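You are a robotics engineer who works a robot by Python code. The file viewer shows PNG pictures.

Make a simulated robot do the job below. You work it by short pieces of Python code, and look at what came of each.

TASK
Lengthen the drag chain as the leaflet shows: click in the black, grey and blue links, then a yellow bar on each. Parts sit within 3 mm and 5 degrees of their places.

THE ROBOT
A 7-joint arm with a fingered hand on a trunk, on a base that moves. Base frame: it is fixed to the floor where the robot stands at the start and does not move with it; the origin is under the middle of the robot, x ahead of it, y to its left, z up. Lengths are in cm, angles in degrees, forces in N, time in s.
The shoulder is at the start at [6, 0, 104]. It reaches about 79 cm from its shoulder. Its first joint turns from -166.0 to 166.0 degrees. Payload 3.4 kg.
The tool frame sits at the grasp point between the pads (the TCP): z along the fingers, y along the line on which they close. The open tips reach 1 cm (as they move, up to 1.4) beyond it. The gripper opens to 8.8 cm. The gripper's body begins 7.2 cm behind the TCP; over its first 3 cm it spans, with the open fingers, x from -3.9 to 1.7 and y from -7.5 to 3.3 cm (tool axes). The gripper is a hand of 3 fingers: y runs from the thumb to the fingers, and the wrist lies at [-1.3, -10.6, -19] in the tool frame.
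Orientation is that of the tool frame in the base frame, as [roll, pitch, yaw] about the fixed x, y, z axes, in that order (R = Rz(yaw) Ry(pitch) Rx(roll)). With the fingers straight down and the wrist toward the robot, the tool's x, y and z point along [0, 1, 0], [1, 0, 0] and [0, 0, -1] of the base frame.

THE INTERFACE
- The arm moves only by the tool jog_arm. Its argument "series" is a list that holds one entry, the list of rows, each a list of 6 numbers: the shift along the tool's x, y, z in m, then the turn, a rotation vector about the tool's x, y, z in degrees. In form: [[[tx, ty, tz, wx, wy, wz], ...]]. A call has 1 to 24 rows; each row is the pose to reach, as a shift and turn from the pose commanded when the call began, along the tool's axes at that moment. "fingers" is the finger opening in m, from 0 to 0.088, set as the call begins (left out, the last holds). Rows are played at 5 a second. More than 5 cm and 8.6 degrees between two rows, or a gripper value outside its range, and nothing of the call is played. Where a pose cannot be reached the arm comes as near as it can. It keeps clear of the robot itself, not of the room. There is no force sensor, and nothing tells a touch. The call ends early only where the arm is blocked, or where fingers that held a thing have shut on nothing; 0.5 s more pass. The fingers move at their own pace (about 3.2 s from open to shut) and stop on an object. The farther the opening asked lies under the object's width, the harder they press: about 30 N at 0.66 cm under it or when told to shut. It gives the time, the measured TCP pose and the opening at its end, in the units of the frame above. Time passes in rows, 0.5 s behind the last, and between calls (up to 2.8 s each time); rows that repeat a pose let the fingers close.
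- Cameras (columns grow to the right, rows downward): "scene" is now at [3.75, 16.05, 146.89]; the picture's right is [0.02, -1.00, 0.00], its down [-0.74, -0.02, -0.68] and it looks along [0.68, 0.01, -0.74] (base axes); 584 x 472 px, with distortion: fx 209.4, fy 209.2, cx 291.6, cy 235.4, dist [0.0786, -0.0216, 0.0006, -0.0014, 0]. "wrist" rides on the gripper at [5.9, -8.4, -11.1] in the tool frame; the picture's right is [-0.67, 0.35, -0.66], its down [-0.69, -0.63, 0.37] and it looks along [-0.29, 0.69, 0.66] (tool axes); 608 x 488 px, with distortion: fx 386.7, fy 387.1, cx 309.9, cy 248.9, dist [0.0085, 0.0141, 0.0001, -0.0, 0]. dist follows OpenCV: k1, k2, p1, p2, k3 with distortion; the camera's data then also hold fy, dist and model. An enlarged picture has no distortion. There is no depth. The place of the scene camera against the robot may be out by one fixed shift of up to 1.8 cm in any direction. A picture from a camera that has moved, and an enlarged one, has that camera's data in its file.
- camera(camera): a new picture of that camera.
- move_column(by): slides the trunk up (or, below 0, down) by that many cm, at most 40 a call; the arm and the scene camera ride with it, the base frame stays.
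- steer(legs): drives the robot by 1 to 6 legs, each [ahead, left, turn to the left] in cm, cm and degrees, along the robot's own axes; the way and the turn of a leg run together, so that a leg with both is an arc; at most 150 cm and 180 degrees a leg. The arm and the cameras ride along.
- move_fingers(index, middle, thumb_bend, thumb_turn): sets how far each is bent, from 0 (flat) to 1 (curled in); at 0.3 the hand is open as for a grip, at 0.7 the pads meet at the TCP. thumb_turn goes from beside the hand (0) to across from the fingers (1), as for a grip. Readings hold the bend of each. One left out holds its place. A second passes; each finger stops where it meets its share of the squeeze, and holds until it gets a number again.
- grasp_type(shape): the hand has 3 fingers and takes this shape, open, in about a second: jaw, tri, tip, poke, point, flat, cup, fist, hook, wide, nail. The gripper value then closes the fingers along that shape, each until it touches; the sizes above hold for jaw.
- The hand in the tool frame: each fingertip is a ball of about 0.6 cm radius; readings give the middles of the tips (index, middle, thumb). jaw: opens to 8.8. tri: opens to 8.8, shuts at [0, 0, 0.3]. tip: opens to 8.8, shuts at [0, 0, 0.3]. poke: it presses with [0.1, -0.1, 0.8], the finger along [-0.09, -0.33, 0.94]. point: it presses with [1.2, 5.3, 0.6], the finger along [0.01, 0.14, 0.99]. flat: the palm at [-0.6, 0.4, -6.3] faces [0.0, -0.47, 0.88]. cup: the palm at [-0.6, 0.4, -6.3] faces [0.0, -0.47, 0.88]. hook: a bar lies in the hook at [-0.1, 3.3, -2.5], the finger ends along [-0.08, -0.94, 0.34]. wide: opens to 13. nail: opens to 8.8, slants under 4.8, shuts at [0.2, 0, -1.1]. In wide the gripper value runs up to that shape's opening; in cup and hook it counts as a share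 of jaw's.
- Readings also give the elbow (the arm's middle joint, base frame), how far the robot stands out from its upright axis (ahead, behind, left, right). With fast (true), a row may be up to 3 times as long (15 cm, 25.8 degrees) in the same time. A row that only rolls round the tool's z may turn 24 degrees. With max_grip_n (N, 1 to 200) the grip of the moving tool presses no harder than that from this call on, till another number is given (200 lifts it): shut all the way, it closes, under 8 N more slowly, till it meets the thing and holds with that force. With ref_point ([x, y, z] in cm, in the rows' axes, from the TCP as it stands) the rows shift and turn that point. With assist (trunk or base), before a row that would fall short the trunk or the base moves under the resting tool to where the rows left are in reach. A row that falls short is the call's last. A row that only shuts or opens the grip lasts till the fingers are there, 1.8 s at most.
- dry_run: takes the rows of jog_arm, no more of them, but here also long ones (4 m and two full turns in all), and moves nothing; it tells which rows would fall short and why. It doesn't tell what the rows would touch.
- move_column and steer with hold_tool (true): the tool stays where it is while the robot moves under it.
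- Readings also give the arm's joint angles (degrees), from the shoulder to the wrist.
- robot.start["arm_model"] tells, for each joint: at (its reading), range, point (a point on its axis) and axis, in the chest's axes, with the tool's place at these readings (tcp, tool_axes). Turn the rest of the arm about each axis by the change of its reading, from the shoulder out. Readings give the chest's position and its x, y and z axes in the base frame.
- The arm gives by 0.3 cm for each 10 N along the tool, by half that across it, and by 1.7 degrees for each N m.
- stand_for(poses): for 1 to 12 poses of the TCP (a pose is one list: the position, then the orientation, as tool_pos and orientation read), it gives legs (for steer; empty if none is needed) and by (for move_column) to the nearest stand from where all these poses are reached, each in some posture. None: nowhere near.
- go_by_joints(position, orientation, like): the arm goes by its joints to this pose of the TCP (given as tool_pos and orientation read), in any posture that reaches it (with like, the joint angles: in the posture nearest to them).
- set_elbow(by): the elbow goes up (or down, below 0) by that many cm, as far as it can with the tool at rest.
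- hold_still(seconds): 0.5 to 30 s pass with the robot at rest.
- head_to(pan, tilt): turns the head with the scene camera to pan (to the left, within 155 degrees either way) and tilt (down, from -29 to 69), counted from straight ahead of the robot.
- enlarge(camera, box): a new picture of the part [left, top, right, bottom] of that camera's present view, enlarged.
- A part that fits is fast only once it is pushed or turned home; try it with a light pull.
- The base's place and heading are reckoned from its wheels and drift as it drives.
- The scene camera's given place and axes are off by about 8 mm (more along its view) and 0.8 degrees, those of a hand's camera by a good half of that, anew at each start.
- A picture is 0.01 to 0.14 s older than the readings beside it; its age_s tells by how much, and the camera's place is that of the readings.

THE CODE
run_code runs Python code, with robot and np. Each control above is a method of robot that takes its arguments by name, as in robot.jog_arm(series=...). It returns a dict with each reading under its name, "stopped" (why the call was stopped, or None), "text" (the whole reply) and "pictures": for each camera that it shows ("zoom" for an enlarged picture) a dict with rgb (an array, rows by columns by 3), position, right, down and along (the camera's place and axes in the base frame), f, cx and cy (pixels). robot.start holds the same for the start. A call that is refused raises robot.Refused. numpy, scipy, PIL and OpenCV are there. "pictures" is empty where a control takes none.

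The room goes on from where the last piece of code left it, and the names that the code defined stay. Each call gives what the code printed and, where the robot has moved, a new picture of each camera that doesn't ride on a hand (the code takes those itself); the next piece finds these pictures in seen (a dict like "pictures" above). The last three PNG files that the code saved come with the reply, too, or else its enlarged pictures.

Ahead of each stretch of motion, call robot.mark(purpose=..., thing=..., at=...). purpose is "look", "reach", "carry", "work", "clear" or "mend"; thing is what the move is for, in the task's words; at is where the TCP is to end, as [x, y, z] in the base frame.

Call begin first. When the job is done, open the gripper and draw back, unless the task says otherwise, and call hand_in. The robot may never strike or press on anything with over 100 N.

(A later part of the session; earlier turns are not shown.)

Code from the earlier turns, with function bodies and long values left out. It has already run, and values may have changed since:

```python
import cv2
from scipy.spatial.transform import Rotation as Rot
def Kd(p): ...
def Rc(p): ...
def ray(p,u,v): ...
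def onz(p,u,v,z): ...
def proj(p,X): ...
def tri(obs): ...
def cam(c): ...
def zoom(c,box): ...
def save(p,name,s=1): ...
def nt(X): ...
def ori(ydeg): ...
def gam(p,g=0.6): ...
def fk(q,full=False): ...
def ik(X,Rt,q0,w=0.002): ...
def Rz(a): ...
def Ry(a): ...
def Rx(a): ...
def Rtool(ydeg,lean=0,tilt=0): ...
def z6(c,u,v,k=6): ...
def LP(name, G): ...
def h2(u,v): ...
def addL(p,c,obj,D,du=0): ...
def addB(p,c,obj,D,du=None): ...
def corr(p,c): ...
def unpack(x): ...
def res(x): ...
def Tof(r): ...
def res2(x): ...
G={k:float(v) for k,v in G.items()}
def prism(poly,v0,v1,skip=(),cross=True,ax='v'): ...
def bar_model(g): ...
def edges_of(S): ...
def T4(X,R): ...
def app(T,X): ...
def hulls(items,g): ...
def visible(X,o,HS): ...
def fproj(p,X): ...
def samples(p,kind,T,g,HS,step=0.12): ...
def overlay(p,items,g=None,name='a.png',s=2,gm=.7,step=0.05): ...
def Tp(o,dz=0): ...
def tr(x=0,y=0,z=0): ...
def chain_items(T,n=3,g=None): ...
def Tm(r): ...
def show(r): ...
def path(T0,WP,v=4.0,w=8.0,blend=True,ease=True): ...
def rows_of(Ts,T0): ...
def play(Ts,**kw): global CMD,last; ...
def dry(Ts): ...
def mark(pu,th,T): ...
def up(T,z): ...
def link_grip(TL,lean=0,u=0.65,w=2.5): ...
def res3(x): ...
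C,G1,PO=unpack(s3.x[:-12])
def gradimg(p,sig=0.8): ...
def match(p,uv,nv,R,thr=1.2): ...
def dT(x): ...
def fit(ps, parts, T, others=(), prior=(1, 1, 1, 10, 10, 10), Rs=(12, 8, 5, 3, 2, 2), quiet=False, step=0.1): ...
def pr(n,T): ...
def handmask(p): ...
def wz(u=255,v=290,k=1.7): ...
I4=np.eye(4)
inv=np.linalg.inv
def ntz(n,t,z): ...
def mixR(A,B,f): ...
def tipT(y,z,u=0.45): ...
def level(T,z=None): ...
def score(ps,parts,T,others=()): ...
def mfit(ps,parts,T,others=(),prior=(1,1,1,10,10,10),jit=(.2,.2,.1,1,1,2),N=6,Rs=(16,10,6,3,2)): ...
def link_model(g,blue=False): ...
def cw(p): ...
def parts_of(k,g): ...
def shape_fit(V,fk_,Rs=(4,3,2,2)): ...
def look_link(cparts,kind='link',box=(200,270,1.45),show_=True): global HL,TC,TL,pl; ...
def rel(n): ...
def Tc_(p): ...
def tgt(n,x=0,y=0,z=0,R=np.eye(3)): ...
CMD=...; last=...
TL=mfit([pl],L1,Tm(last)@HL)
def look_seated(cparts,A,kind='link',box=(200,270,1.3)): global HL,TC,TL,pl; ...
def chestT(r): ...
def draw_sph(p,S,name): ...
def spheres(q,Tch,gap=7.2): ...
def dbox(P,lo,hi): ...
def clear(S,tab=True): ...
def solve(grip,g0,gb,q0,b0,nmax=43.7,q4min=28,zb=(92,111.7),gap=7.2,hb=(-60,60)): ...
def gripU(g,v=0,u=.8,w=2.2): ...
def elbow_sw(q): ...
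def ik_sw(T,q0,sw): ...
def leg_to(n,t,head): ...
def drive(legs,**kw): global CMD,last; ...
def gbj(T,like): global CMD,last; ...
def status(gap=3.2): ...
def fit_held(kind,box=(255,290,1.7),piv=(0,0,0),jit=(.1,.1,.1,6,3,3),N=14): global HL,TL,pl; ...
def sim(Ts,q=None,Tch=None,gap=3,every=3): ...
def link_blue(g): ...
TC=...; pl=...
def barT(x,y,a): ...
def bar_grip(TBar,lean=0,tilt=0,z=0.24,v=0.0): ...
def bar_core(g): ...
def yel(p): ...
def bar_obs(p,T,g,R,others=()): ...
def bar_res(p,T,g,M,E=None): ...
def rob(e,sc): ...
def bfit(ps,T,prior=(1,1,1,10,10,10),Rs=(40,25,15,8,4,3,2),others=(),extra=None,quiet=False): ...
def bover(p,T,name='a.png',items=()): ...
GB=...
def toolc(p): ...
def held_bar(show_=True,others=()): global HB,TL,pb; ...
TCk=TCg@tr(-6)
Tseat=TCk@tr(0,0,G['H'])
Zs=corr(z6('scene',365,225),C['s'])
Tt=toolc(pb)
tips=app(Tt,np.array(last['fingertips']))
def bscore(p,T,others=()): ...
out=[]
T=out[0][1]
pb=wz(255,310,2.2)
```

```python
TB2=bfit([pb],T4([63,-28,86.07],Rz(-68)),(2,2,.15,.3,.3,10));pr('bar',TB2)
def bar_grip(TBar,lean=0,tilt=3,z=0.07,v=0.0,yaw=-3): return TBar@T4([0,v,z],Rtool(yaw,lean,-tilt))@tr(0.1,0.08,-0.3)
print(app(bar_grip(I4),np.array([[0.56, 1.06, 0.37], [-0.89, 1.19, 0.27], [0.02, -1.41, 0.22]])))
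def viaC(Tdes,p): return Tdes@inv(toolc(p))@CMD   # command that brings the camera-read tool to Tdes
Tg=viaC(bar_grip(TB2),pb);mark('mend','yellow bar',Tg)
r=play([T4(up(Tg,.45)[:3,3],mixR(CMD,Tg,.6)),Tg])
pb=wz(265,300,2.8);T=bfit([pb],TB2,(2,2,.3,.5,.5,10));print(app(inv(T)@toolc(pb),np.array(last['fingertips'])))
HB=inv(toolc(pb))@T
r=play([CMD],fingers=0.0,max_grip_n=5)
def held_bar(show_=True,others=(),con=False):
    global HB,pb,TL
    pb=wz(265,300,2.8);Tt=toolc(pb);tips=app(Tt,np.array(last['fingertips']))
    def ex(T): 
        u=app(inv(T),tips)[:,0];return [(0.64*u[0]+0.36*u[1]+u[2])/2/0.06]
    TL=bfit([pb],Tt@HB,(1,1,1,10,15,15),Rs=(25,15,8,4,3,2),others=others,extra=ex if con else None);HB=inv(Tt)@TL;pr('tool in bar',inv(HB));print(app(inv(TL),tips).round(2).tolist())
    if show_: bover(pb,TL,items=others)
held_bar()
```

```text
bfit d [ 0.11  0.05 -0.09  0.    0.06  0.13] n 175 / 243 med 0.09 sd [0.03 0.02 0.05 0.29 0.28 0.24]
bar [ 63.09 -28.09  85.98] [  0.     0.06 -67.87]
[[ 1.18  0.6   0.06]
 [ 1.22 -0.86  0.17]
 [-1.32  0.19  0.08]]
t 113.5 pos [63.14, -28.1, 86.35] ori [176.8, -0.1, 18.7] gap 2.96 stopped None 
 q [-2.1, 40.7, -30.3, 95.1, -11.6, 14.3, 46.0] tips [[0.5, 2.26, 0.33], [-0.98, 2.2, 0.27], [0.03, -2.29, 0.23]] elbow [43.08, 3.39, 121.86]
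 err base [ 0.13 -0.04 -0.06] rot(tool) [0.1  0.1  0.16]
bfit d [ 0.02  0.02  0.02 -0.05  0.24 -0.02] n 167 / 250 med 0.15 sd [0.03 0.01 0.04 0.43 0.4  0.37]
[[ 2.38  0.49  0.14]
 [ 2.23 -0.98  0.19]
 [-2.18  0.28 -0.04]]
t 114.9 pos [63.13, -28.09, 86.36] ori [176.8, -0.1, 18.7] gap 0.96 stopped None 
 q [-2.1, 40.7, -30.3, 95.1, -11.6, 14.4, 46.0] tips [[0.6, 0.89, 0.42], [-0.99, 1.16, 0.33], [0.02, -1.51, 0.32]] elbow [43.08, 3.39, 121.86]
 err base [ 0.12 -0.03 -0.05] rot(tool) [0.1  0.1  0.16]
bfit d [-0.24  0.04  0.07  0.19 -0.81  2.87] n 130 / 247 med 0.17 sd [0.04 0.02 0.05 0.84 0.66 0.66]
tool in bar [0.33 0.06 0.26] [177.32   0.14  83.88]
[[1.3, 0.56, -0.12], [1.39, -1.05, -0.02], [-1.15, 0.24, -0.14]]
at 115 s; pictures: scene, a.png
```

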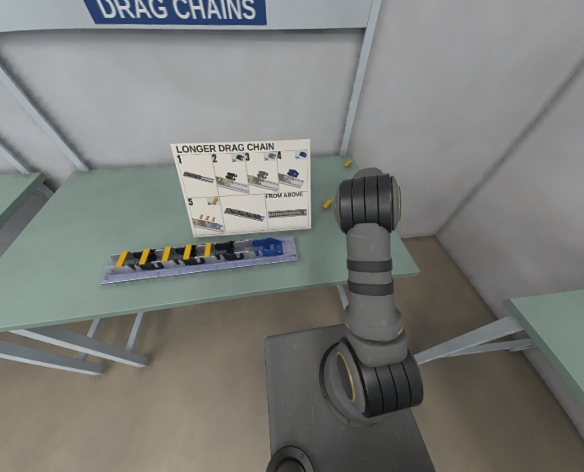

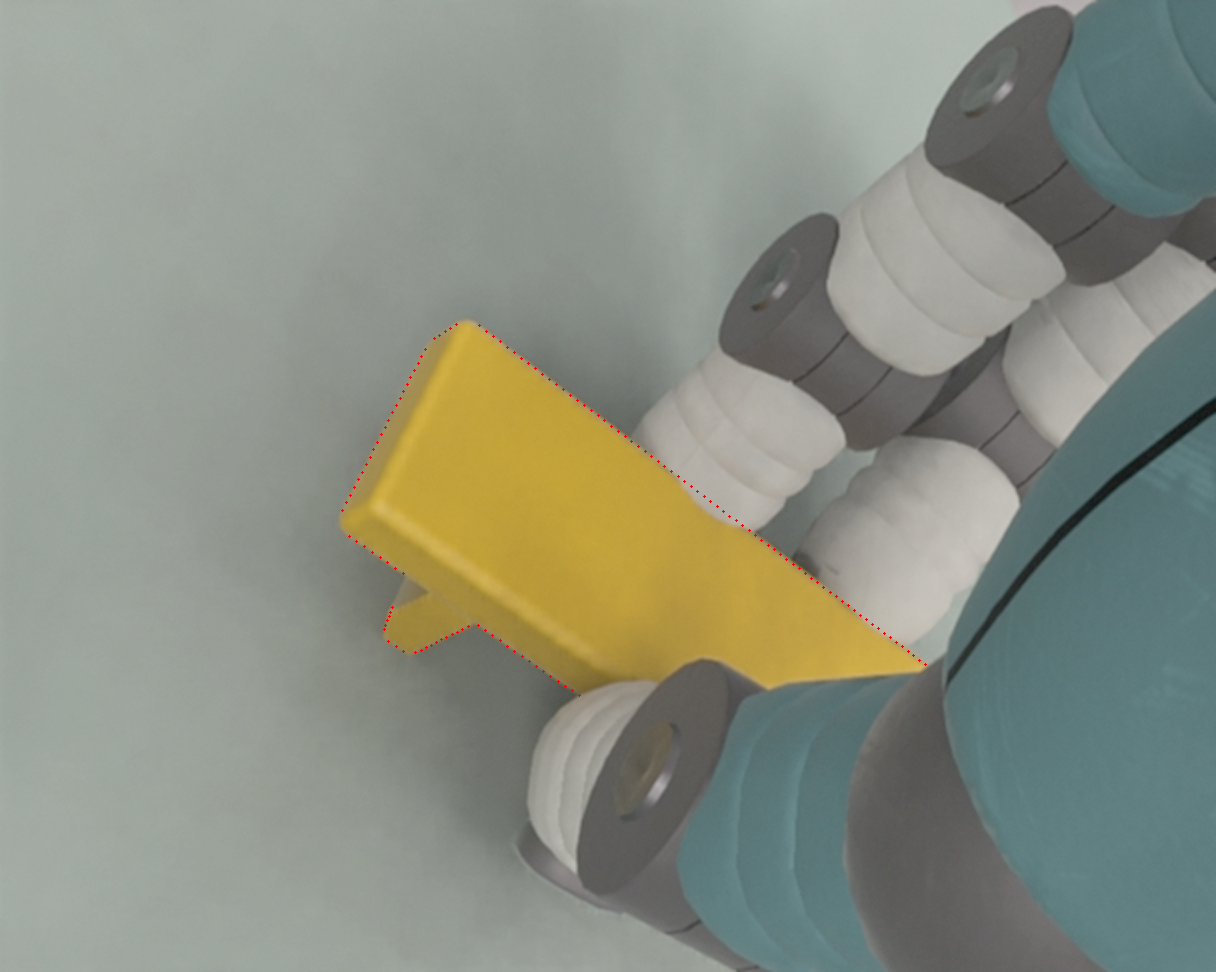

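```python
held_bar(con=True)
mark('carry','yellow bar',Tseat@inv(HB))
r=play([up(CMD,0.3),up(CMD,0.8),up(CMD,1.5)])
held_bar(con=True)
```

```text
bfit d [ 0.03 -0.01 -0.04  0.16 -0.2   0.19] n 129 / 247 med 0.28 sd [0.03 0.02 0.04 0.86 0.67 0.65]
tool in bar [0.31 0.07 0.29] [177.5    0.32  83.69]
[[1.27, 0.56, -0.09], [1.36, -1.04, 0.02], [-1.18, 0.25, -0.1]]
t 115.9 pos [63.09, -28.08, 87.8] ori [176.8, -0.1, 18.7] gap 0.99 stopped None 
 q [-2.1, 38.6, -30.3, 95.1, -11.8, 16.2, 45.2] tips [[0.49, 0.84, 0.42], [-0.88, 1.21, 0.33], [0.02, -1.51, 0.32]] elbow [42.63, 4.07, 122.66]
 err base [ 0.08 -0.02 -0.11] rot(tool) [0.1  0.1  0.16]
bfit d [ 0.05 -0.04 -0.08 -0.82  0.08 -0.48] n 131 / 248 med 0.14 sd [0.03 0.02 0.04 0.85 0.69 0.63]
tool in bar [0.25 0.1  0.37] [177.51  -0.5   84.17]
[[1.15, 0.51, -0.01], [1.38, -0.89, 0.08], [-1.23, 0.28, -0.02]]
at 116 s; pictures: scene, a.png
```

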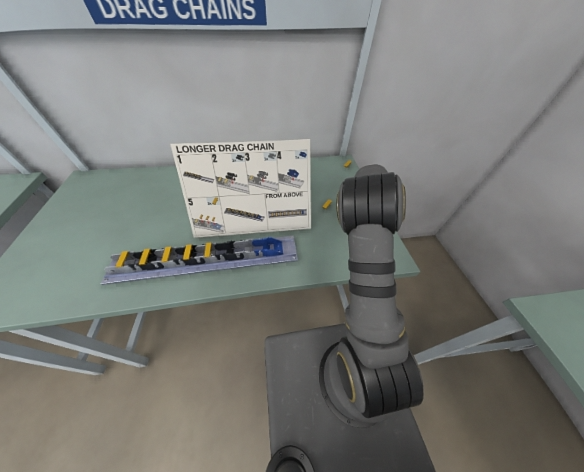

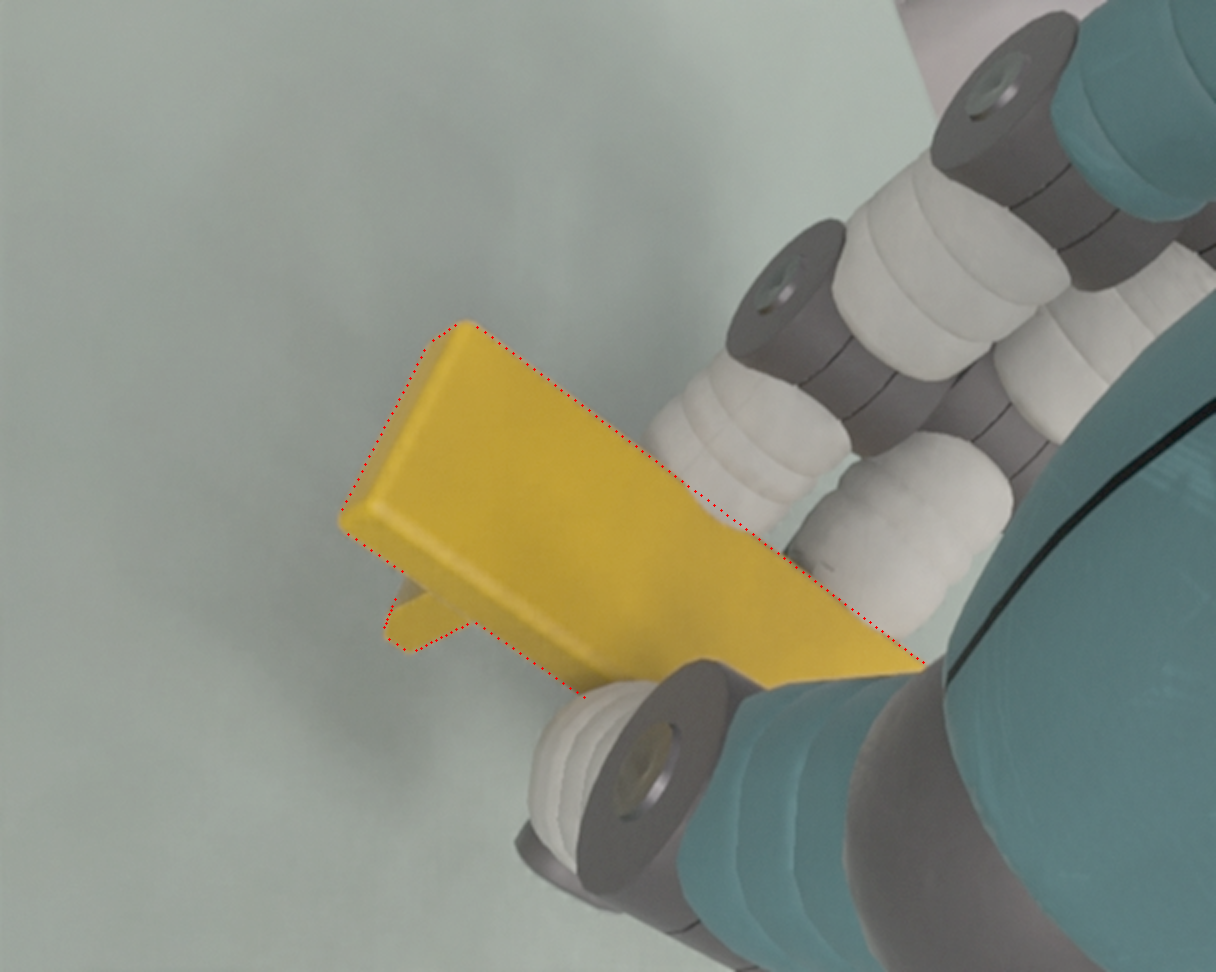

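```python
Tpre=up(Tseat,1.5)@inv(HB)
Ts=path(CMD,[T4(ntz(61,16,91),mixR(CMD,Tpre,.45)),T4(ntz(58.3,34,92.3),mixR(CMD,Tpre,.85)),Tpre],v=[3.6,3.6,3.0]);dry(Ts)
r=play(Ts)
def look_bar(cparts,wide=False,flip=False):
    global TC,pl,TL,HB
    pl=wz(235,270,1.45);Tb=toolc(pl)@HB;oth=[(k,TC@A) for k,A in cparts]
    held_bar(False,con=True)
    tp=app(toolc(pl),np.array(last['fingertips']));m=pl['mask'].astype(np.uint8)
    Tt=toolc(pl)
    for a,b,rad in ((tp[0],app(Tt,np.array([.8,3.0,-3.6])),.85),(tp[1],app(Tt,np.array([-1.3,3.3,-3.6])),.85),(tp[2],app(Tt,np.array([.3,-2.9,-4.2])),1.0)):
        for f in np.linspace(0,1,12):
            X=a*(1-f)+b*f;cv2.circle(m,tuple(np.round(fproj(pl,X[None])[0]).astype(int)),int(rad*pl['f']/np.linalg.norm(X-pl['position'])),1,-1)
    pl['mask']=m>0
    TC=mfit([pl],cparts,TC,others=[('bar',TL)],jit=(.4,.4,.1,.2,.2,.5) if wide else (.1,.1,.1,.2,.2,.3),prior=(1,1,1,1,1,2),N=16 if wide else 8,Rs=(16,10,6,3,2) if wide else (10,6,3,2));pr('link',TC)
    D=inv(seat(flip))@TL;pr('bar rel. its place',D);bover(pl,TL,items=[(k,TC@A) for k,A in cparts]);return D
def seat(flip=False): return TC@T4([0,0,G['H']],Rz(180 if flip else 0))
TC=TCk;CPk=[('link',I4),('link',tr(6)),('link',tr(-6,0,.06)),('blue',tr(12))]
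D=look_bar(CPk,True)
```

```text
17 every row is in reach
fingertips at the last pose, as now bent (base frame): [[71.6, 23.4, 91.4], [70.3, 23.7, 91.5], [72.3, 25.7, 91.4]]
t 119.7 pos [71.54, 24.58, 91.78] ori [177.4, -0.6, -26.9] gap 0.91 stopped None 
 q [-61.4, 67.1, -45.6, 41.5, 10.5, 107.1, 127.5] tips [[0.49, 0.84, 0.42], [-0.99, 1.15, 0.42], [0.02, -1.4, 0.31]] elbow [45.63, 25.77, 111.95]
 err base [0.03 0.2  0.04] rot(tool) [-0.11  0.11 -0.24]
bfit d [ 0.02  0.03 -0.01  2.05  0.3  -0.7 ] n 132 / 248 med 0.21 sd [0.03 0.02 0.04 0.86 0.67 0.67]
tool in bar [0.23 0.09 0.37] [177.02   1.51  84.86]
[[1.13, 0.49, -0.01], [1.3, -1.01, 0.04], [-1.15, 0.22, -0.01]]
scores [0.68, 0.68, 0.68, 0.68, 0.67, 0.45, 0.45, 0.39, 0.38, 0.35, 0.35, 0.33, 0.33, 0.29, 0.27, 0.26]
fit d [ 0.   -0.   -0.01 -0.01 -0.03  0.01] n 2036 / 2155 med 0.39 sd [0.01 0.01 0.02 0.09 0.06 0.03]
link [71.58 24.73 86.31] [   0.41    0.52 -111.37]
bar rel. its place [-0.06  0.07  1.59] [ 1.85 -0.31 -0.37]
at 120 s; pictures: scene, a.png
```

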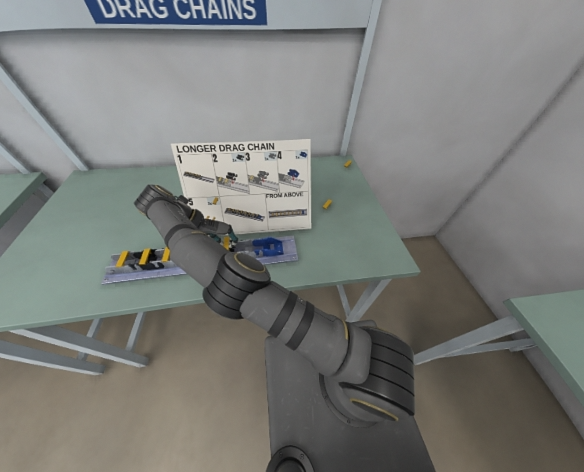

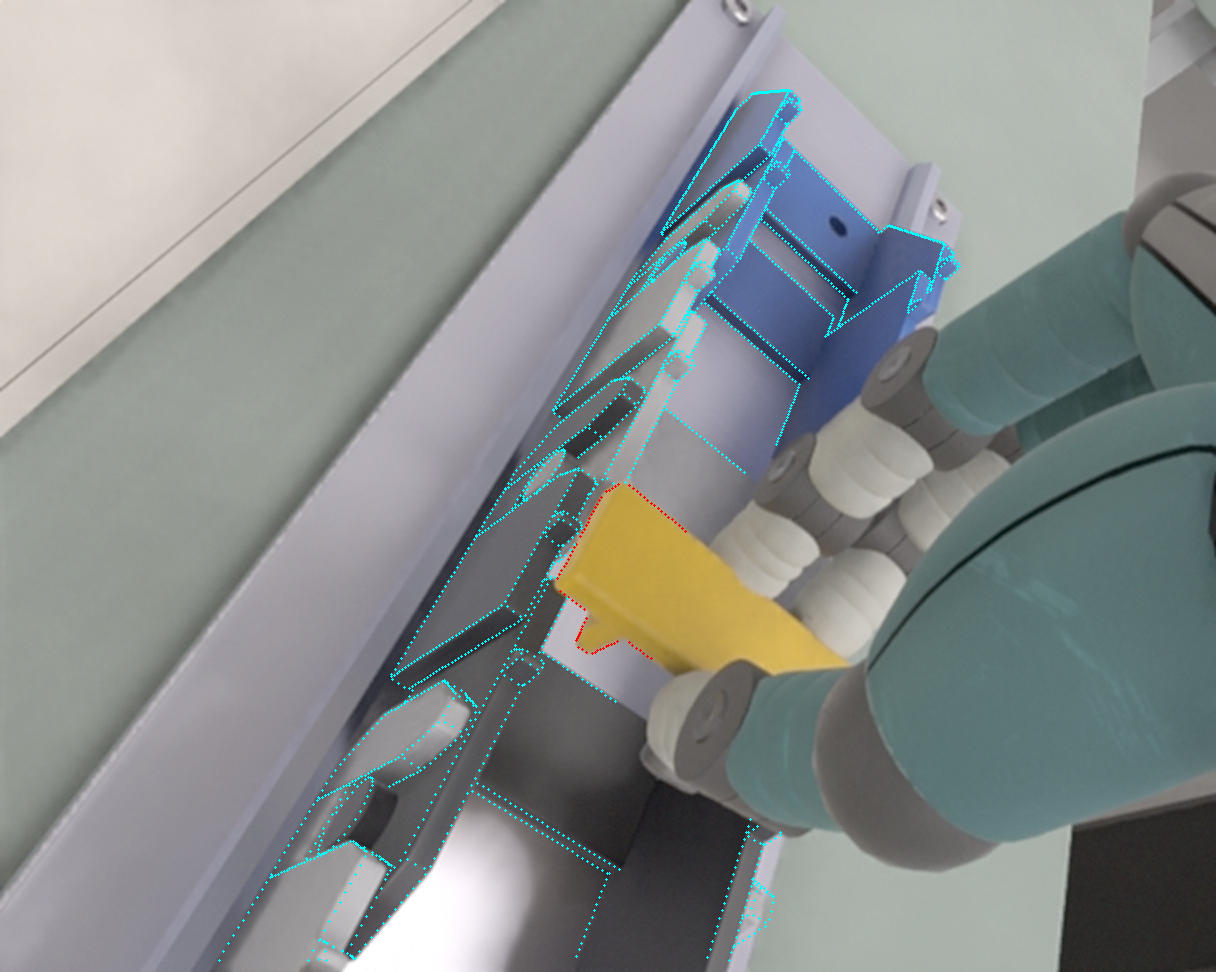

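```python
def btg(z,flip=False,x=0,y=0): return seat(flip)@tr(x,y,z)@inv(TL)@CMD
mark('work','yellow bar',btg(0))
r=play([btg(1.2),btg(0.85),btg(0.5)])
D=look_bar(CPk)
```

```text
t 120.6 pos [71.57, 24.41, 90.77] ori [177.5, 1.3, -26.9] gap 0.91 stopped None 
 q [-59.7, 68.7, -44.5, 39.6, 11.4, 107.8, 126.8] tips [[0.49, 0.84, 0.42], [-0.99, 1.15, 0.42], [0.02, -1.4, 0.31]] elbow [46.36, 25.62, 111.28]
 err base [0.12 0.06 0.12] rot(tool) [-0.14  0.06  0.14]
bfit d [-0.02 -0.    0.03 -0.3   0.05 -0.36] n 118 / 248 med 0.24 sd [0.04 0.02 0.05 0.95 0.79 0.75]
tool in bar [0.25 0.09 0.34] [177.     1.2   85.23]
[[1.14, 0.5, -0.04], [1.33, -1.0, 0.01], [-1.13, 0.22, -0.04]]
scores [0.71, 0.71, 0.71, 0.71, 0.71, 0.71, 0.71, 0.71]
fit d [ 0.   -0.   -0.   -0.01  0.   -0.  ] n 1987 / 2088 med 0.32 sd [0.01 0.01 0.02 0.08 0.05 0.03]
link [71.61 24.74 86.2 ] [  -0.07    0.44 -111.34]
bar rel. its place [0.04 0.05 0.56] [-0.03  0.12 -0.72]
at 121 s; pictures: scene, a.png
```

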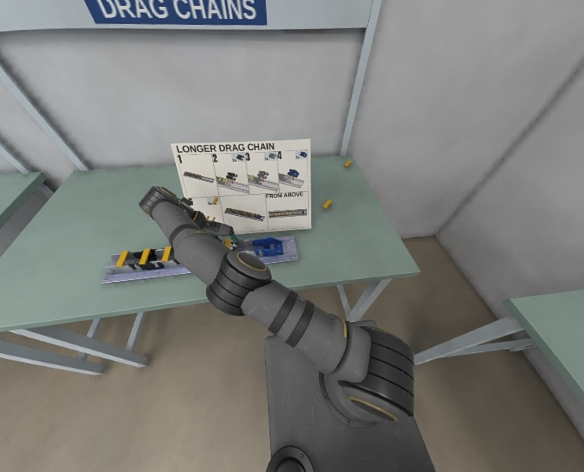

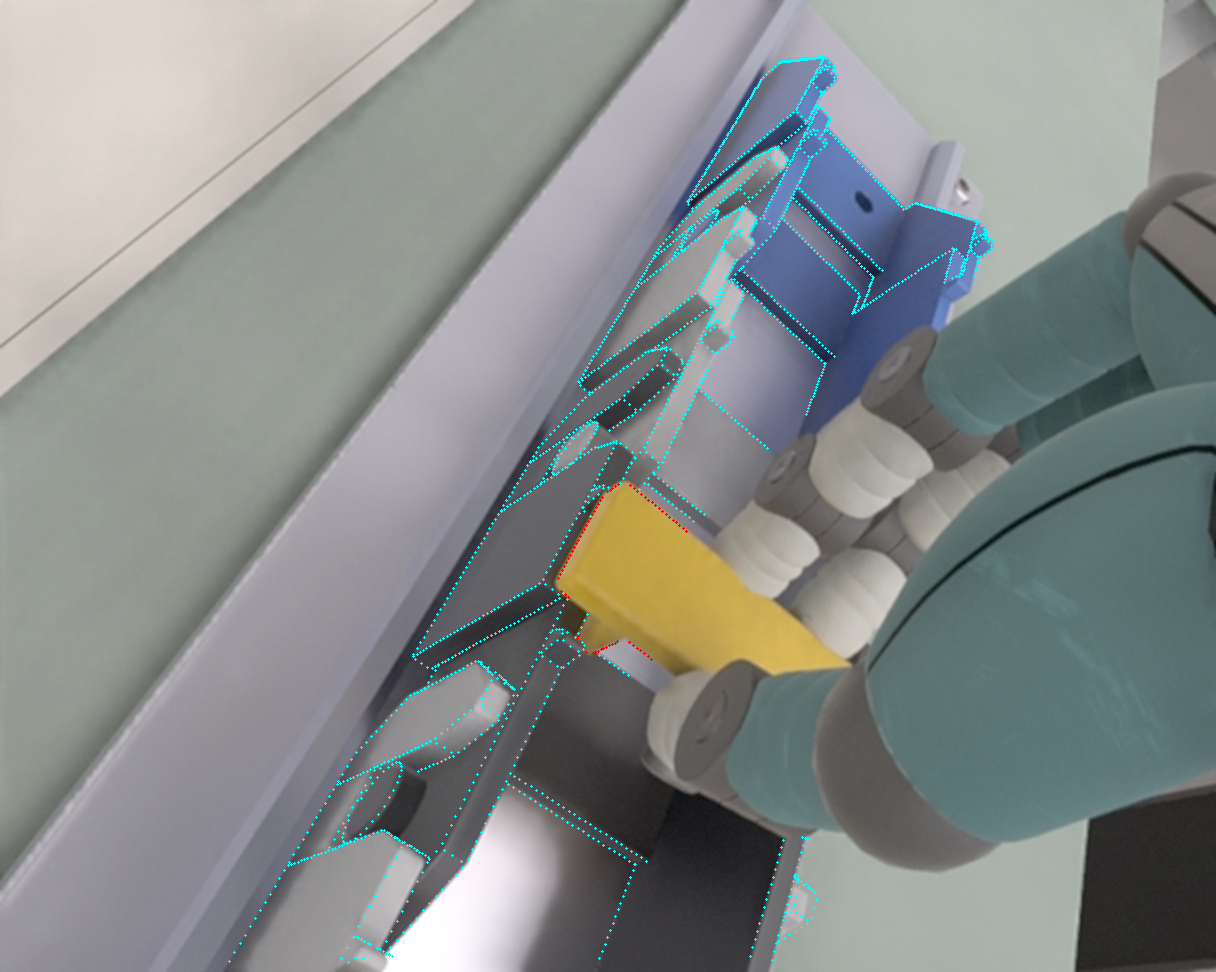

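```python
r=play([btg(0.3),btg(0.0)])
D=look_bar(CPk)
if abs(D[2,3])<0.2:
    T0=CMD.copy()
    r=play([T0,T0,up(T0,-0.2),up(T0,-0.45),up(T0,-0.65)],fingers=0.0,max_grip_n=18)
    D=look_bar(CPk);print('err by camera',toolc(pb)[:3,3]-CMD[:3,3]);bover(pb,TL,'b.png')
```

```text
t 121.4 pos [71.58, 24.42, 90.11] ori [177.6, 1.2, -26.2] gap 1.17 stopped None 
 q [-60.4, 68.6, -44.5, 41.2, 11.1, 106.3, 126.5] tips [[0.49, 0.84, 0.42], [-0.99, 1.15, 0.42], [-0.02, -1.46, 0.24]] elbow [45.87, 25.61, 111.36]
 err base [0.16 0.01 0.01] rot(tool) [0.08 0.11 0.16]
bfit d [-0.03 -0.04  0.08 -0.42  2.05  1.15] n 122 / 251 med 0.26 sd [0.04 0.02 0.05 0.93 0.71 0.75]
tool in bar [0.27 0.12 0.28] [175.     0.59  84.04]
[[1.19, 0.51, -0.07], [1.34, -0.99, -0.03], [-1.16, 0.24, -0.09]]
scores [0.71, 0.71, 0.71, 0.71, 0.71, 0.71, 0.71, 0.71]
fit d [ 0. -0. -0. -0. -0.  0.] n 1973 / 2074 med 0.32 sd [0.01 0.01 0.02 0.08 0.05 0.03]
link [71.71 24.78 86.17] [   0.15    0.44 -111.35]
bar rel. its place [ 0.05 -0.03  0.1 ] [-0.58  2.13  1.07]
t 122.6 pos [71.64, 24.46, 89.78] ori [177.5, 1.2, -26.1] gap 0.92 stopped None 
 q [-60.3, 69.1, -44.3, 41.0, 11.3, 106.1, 126.8] tips [[0.67, 0.94, 0.42], [-0.89, 1.13, 0.31], [0.01, -1.28, 0.21]] elbow [46.06, 25.71, 111.0]
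 err base [0.22 0.05 0.33] rot(tool) [-0.02  0.12  0.06]
bfit d [ 0.13  0.01 -0.    0.44 -3.01  1.2 ] n 101 / 254 med 0.23 sd [0.06 0.03 0.07 1.06 1.18 0.8 ]
tool in bar [0.15 0.11 0.27] [177.94   1.38  82.89]
[[1.18, 0.64, -0.13], [1.18, -0.92, 0.02], [-1.11, 0.27, 0.01]]
scores [0.72, 0.72, 0.72, 0.52, 0.43, 0.42, 0.42, 0.39]
fit d [ 0.   -0.   -0.   -0.01 -0.02  0.  ] n 2022 / 2100 med 0.34 sd [0.01 0.01 0.02 0.08 0.05 0.02]
link [71.5  24.78 86.09] [   0.12    0.11 -111.28]
bar rel. its place [ 0.09 -0.03 -0.11] [ 0.1  -0.55  2.2 ]
err by camera [0.05 0.12 0.36]
at 123 s; pictures: scene, a.png, b.png
```

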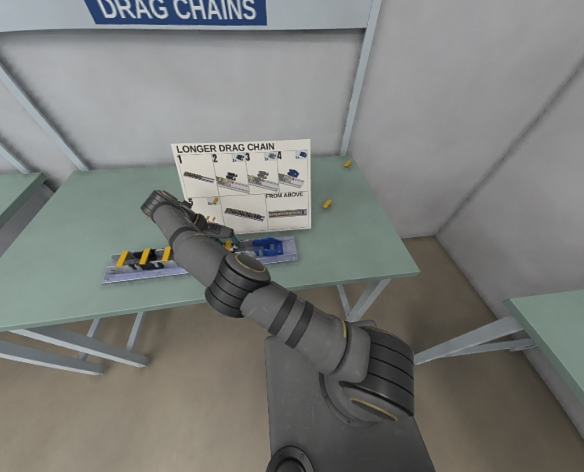

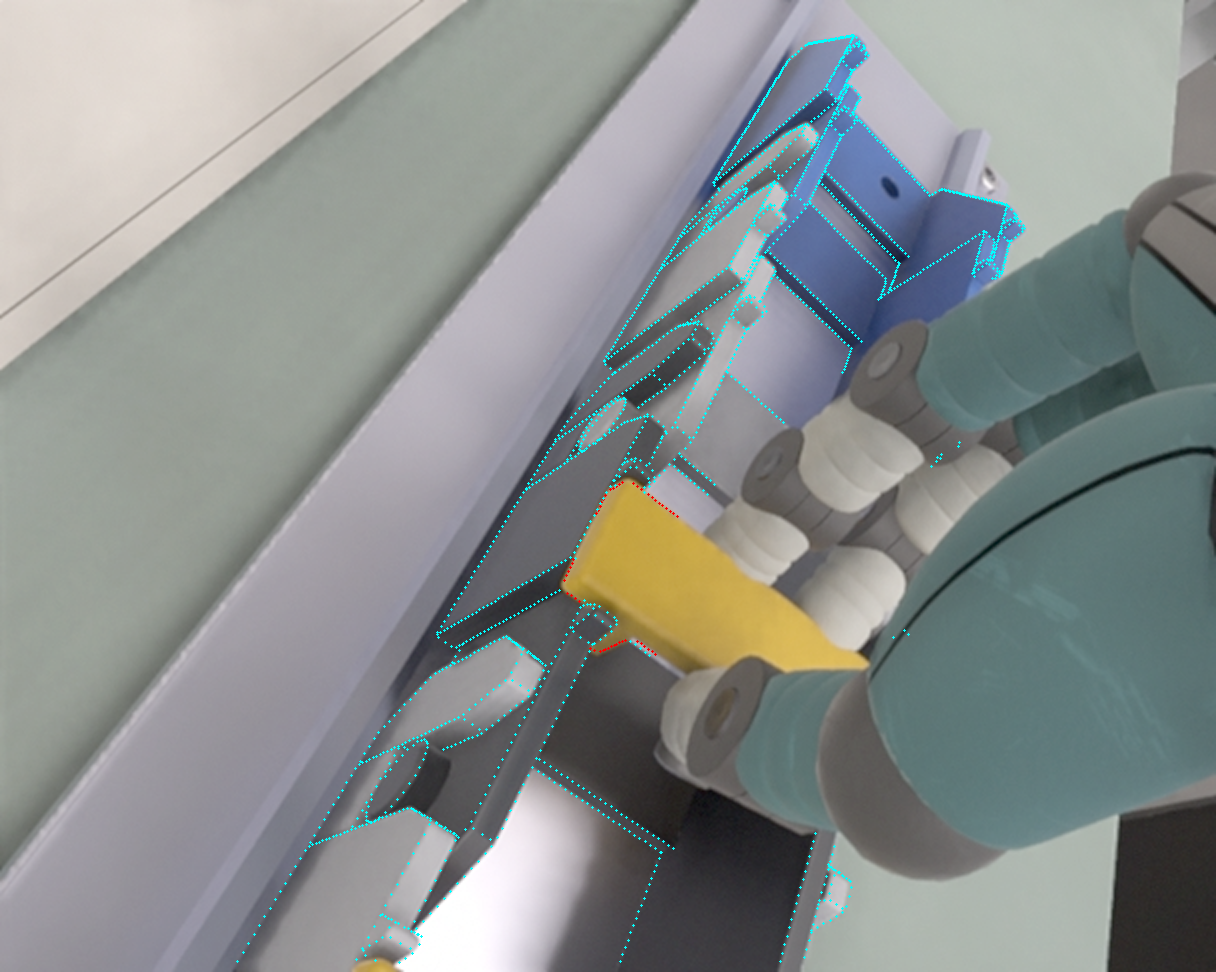

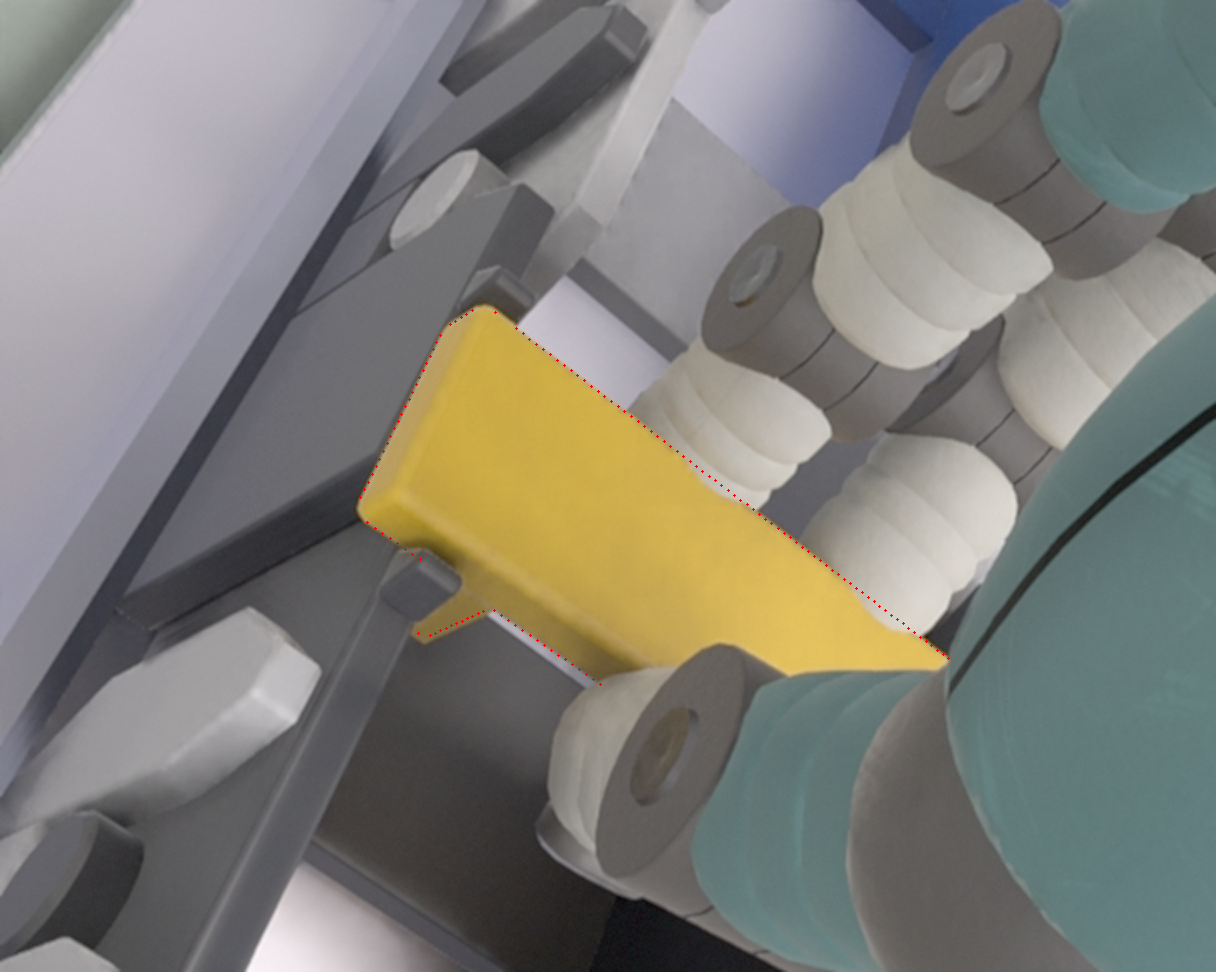

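```python
r=play([up(T0,-0.2),up(T0,0.15)])
D=look_bar(CPk);print('err by camera',toolc(pb)[:3,3]-CMD[:3,3]);bover(pb,TL,'b.png')
```

```text
t 123.6 pos [71.56, 24.6, 90.26] ori [177.4, 1.4, -26.3] gap 0.88 stopped None 
 q [-59.9, 69.0, -44.2, 39.9, 11.2, 107.1, 126.7] tips [[0.76, 0.95, 0.36], [-0.89, 1.13, 0.31], [0.01, -1.28, 0.21]] elbow [46.12, 25.76, 110.81]
 err base [0.14 0.19 0.01] rot(tool) [-0.12 -0.09  0.25]
bfit d [ 0.01  0.03 -0.12 -1.23 -0.66  0.49] n 95 / 246 med 0.23 sd [0.06 0.03 0.08 1.13 1.35 0.79]
tool in bar [0.15 0.06 0.39] [178.76   0.24  82.4 ]
[[1.2, 0.69, 0.04], [1.16, -0.97, 0.1], [-1.11, 0.24, 0.15]]
scores [0.73, 0.73, 0.73, 0.73, 0.73, 0.73, 0.5, 0.42]
fit d [-0.    0.    0.   -0.03  0.01 -0.  ] n 2029 / 2098 med 0.35 sd [0.01 0.01 0.02 0.08 0.05 0.03]
link [71.62 24.69 86.07] [   0.03    0.09 -111.15]
bar rel. its place [0.04 0.   0.21] [-1.34 -1.21  2.6 ]
err by camera [ 0.2   0.08 -0.03]
at 124 s; pictures: scene, a.png, b.png
```

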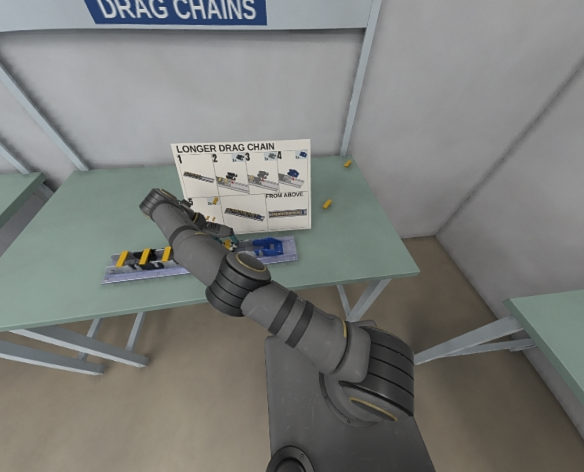

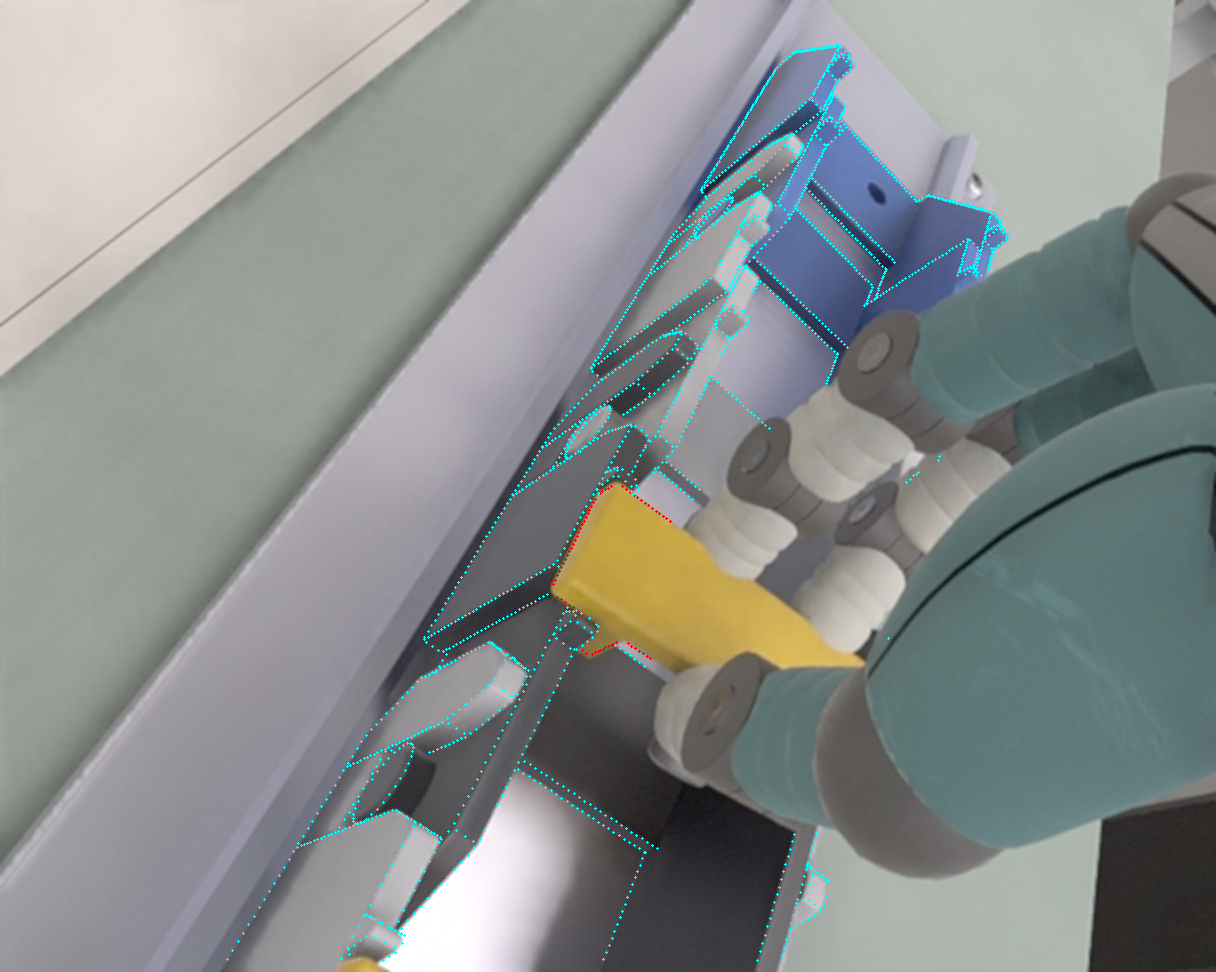

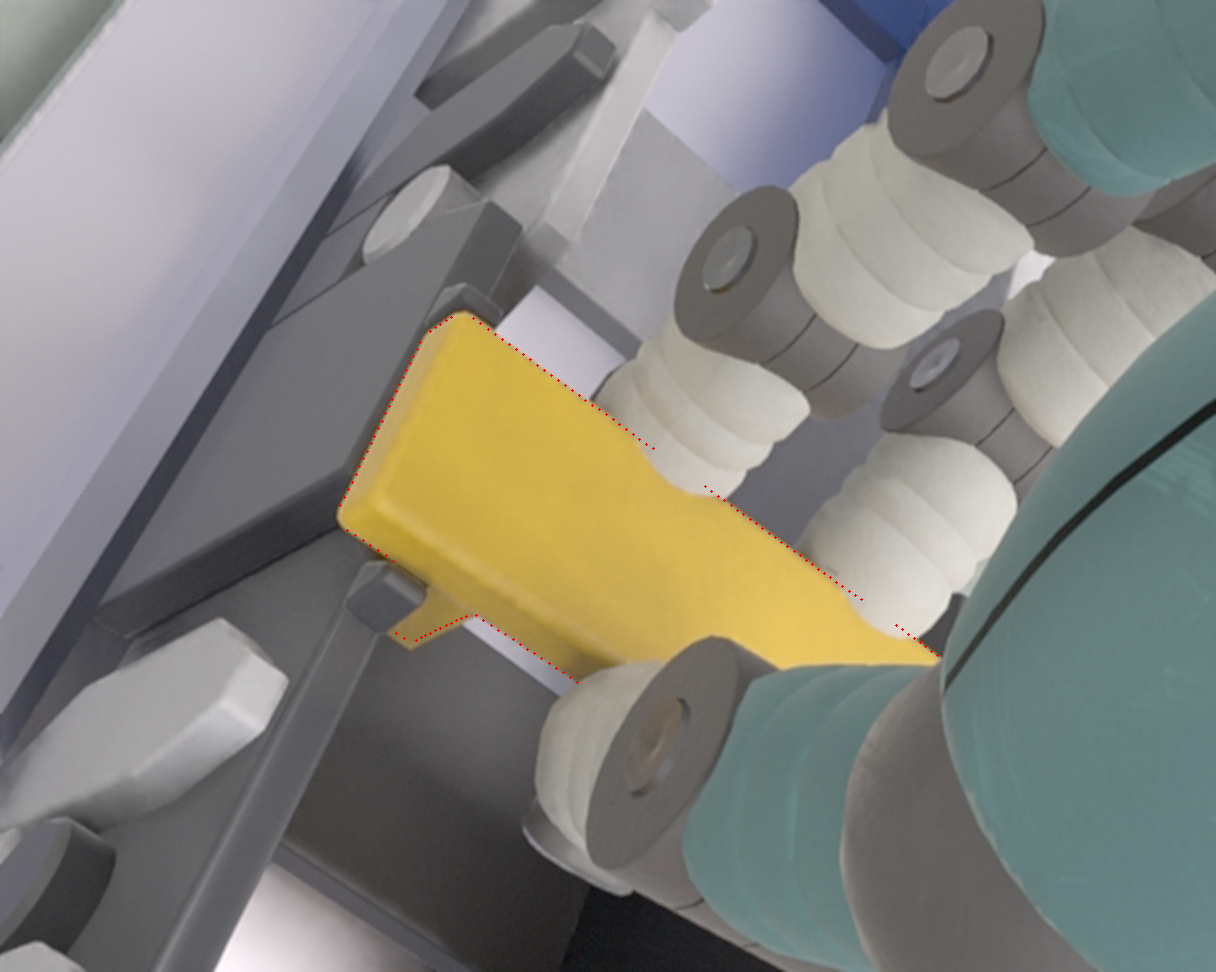

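```python
r=play([CMD,up(CMD,0.4),btg(1.1)],fingers=0.0,max_grip_n=6)
D=look_bar(CPk);bover(pb,TL,'b.png')
```

```text
t 124.7 pos [71.58, 24.45, 91.15] ori [179.2, 0.0, -28.5] gap 0.89 stopped None 
 q [-60.7, 66.6, -44.7, 42.8, 11.9, 105.9, 128.6] tips [[0.53, 0.97, 0.41], [-0.98, 1.0, 0.29], [0.19, -1.41, 0.31]] elbow [45.71, 25.91, 112.09]
 err base [0.17 0.01 0.02] rot(tool) [ 0.3   0.15 -0.12]
bfit d [ -0.12  -0.02   0.08  -0.13   2.48 -12.91] n 124 / 239 med 0.26 sd [0.04 0.02 0.05 0.87 0.72 0.7 ]
tool in bar [0.24 0.14 0.32] [176.28   0.07  95.31]
[[1.18, 0.76, -0.02], [1.34, -0.75, 0.1], [-1.16, 0.2, -0.08]]
scores [0.72, 0.72, 0.72, 0.72, 0.46, 0.43, 0.4, 0.4]
fit d [ 0.   -0.   -0.01  0.01 -0.02  0.01] n 2102 / 2177 med 0.35 sd [0.01 0.01 0.02 0.08 0.06 0.03]
link [71.55 24.82 86.12] [   0.09    0.04 -111.25]
bar rel. its place [-0.05  0.08  1.14] [ -0.35   2.89 -12.56]
at 125 s; pictures: scene, a.png, b.png
```

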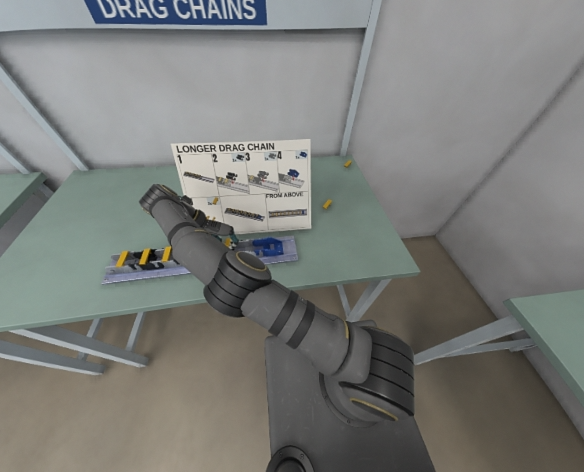

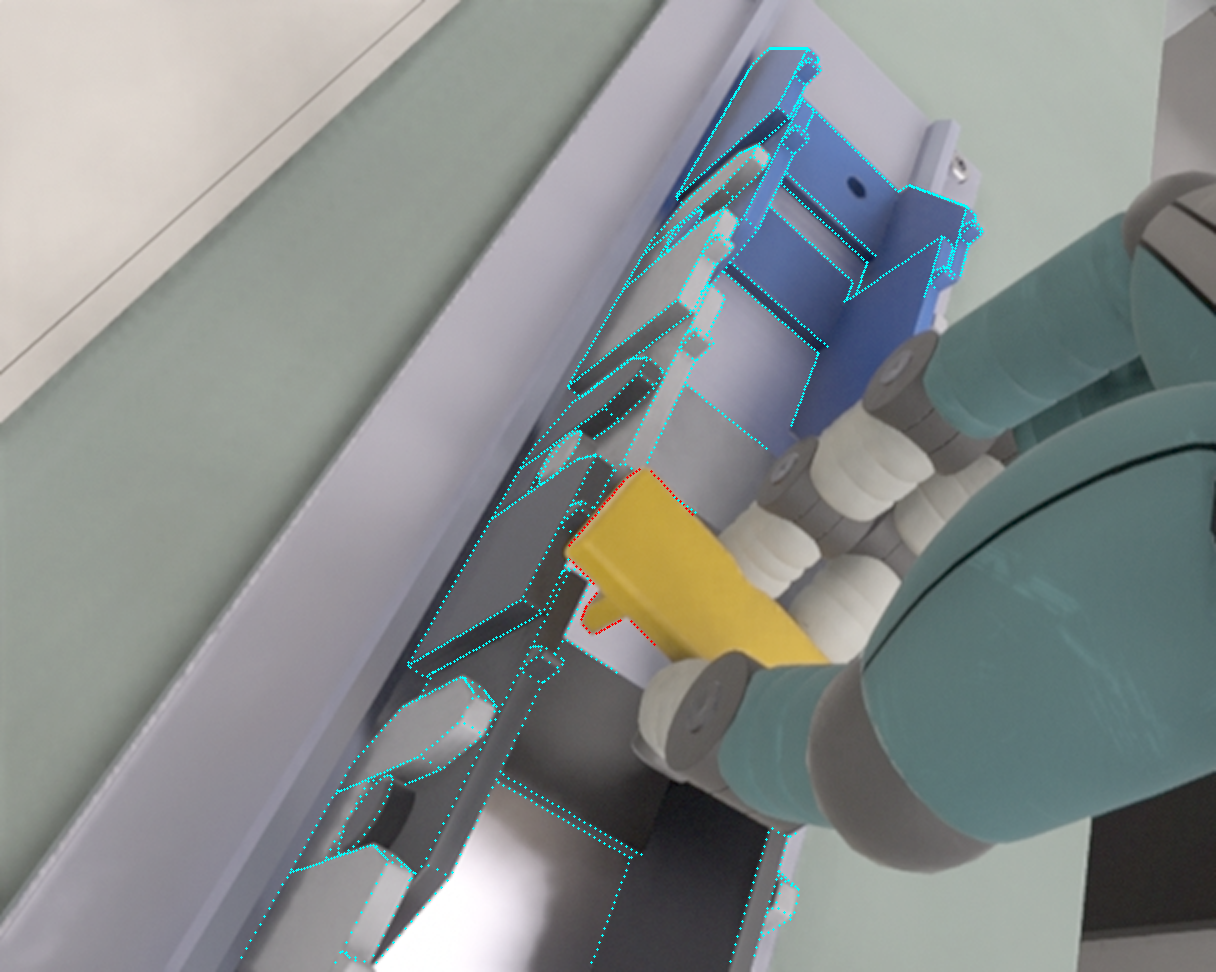

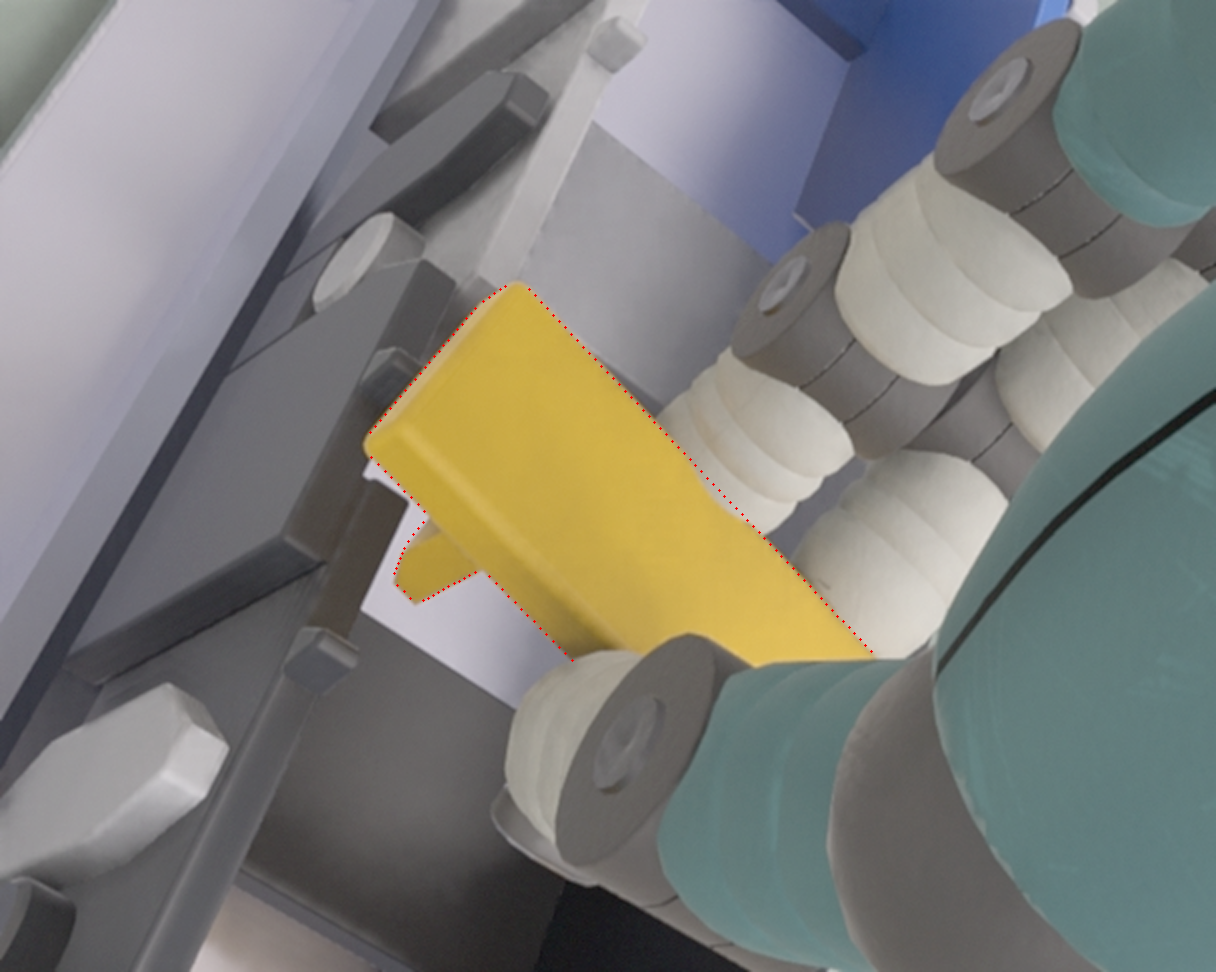

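```python
Tt=btg(0.95)
r=play([T4(CMD[:3,3],mixR(CMD,Tt,.55)),Tt])
D=look_bar(CPk)
if np.abs(D[:2,3]).max()<.2 and np.degrees(Rot.from_matrix(D[:3,:3]).magnitude())<4:
    r=play([btg(0.8),btg(0.55),btg(0.3),btg(0.05)])
    D=look_bar(CPk);print('err by camera',toolc(pb)[:3,3]-CMD[:3,3])
bover(pb,TL,'b.png')
```

```text
t 125.6 pos [71.57, 24.38, 90.97] ori [175.9, 0.0, -16.2] gap 0.96 stopped None 
 q [-66.5, 64.1, -45.7, 51.0, 5.3, 98.3, 119.4] tips [[0.53, 0.97, 0.41], [-0.93, 1.09, 0.34], [0.16, -1.4, 0.4]] elbow [43.91, 27.6, 113.45]
 err base [ 0.16 -0.03  0.01] rot(tool) [-0.06  0.04  0.13]
bfit d [ 0.03 -0.07  0.   -2.08 -1.37  4.66] n 131 / 244 med 0.25 sd [0.04 0.01 0.05 0.91 0.73 0.72]
tool in bar [0.23 0.18 0.32] [177.54  -2.08  90.62]
[[1.21, 0.73, -0.02], [1.35, -0.73, -0.0], [-1.15, 0.34, -0.13]]
scores [0.68, 0.68, 0.68, 0.68, 0.68, 0.68, 0.68, 0.46]
fit d [ 0.   -0.   -0.01  0.03 -0.03  0.  ] n 1774 / 1857 med 0.42 sd [0.02 0.01 0.02 0.1  0.07 0.03]
link [71.59 24.71 86.13] [   0.53    0.14 -111.24]
bar rel. its place [ 0.08 -0.04  1.03] [-2.66 -1.8   4.56]
at 126 s; pictures: scene, a.png, b.png
```

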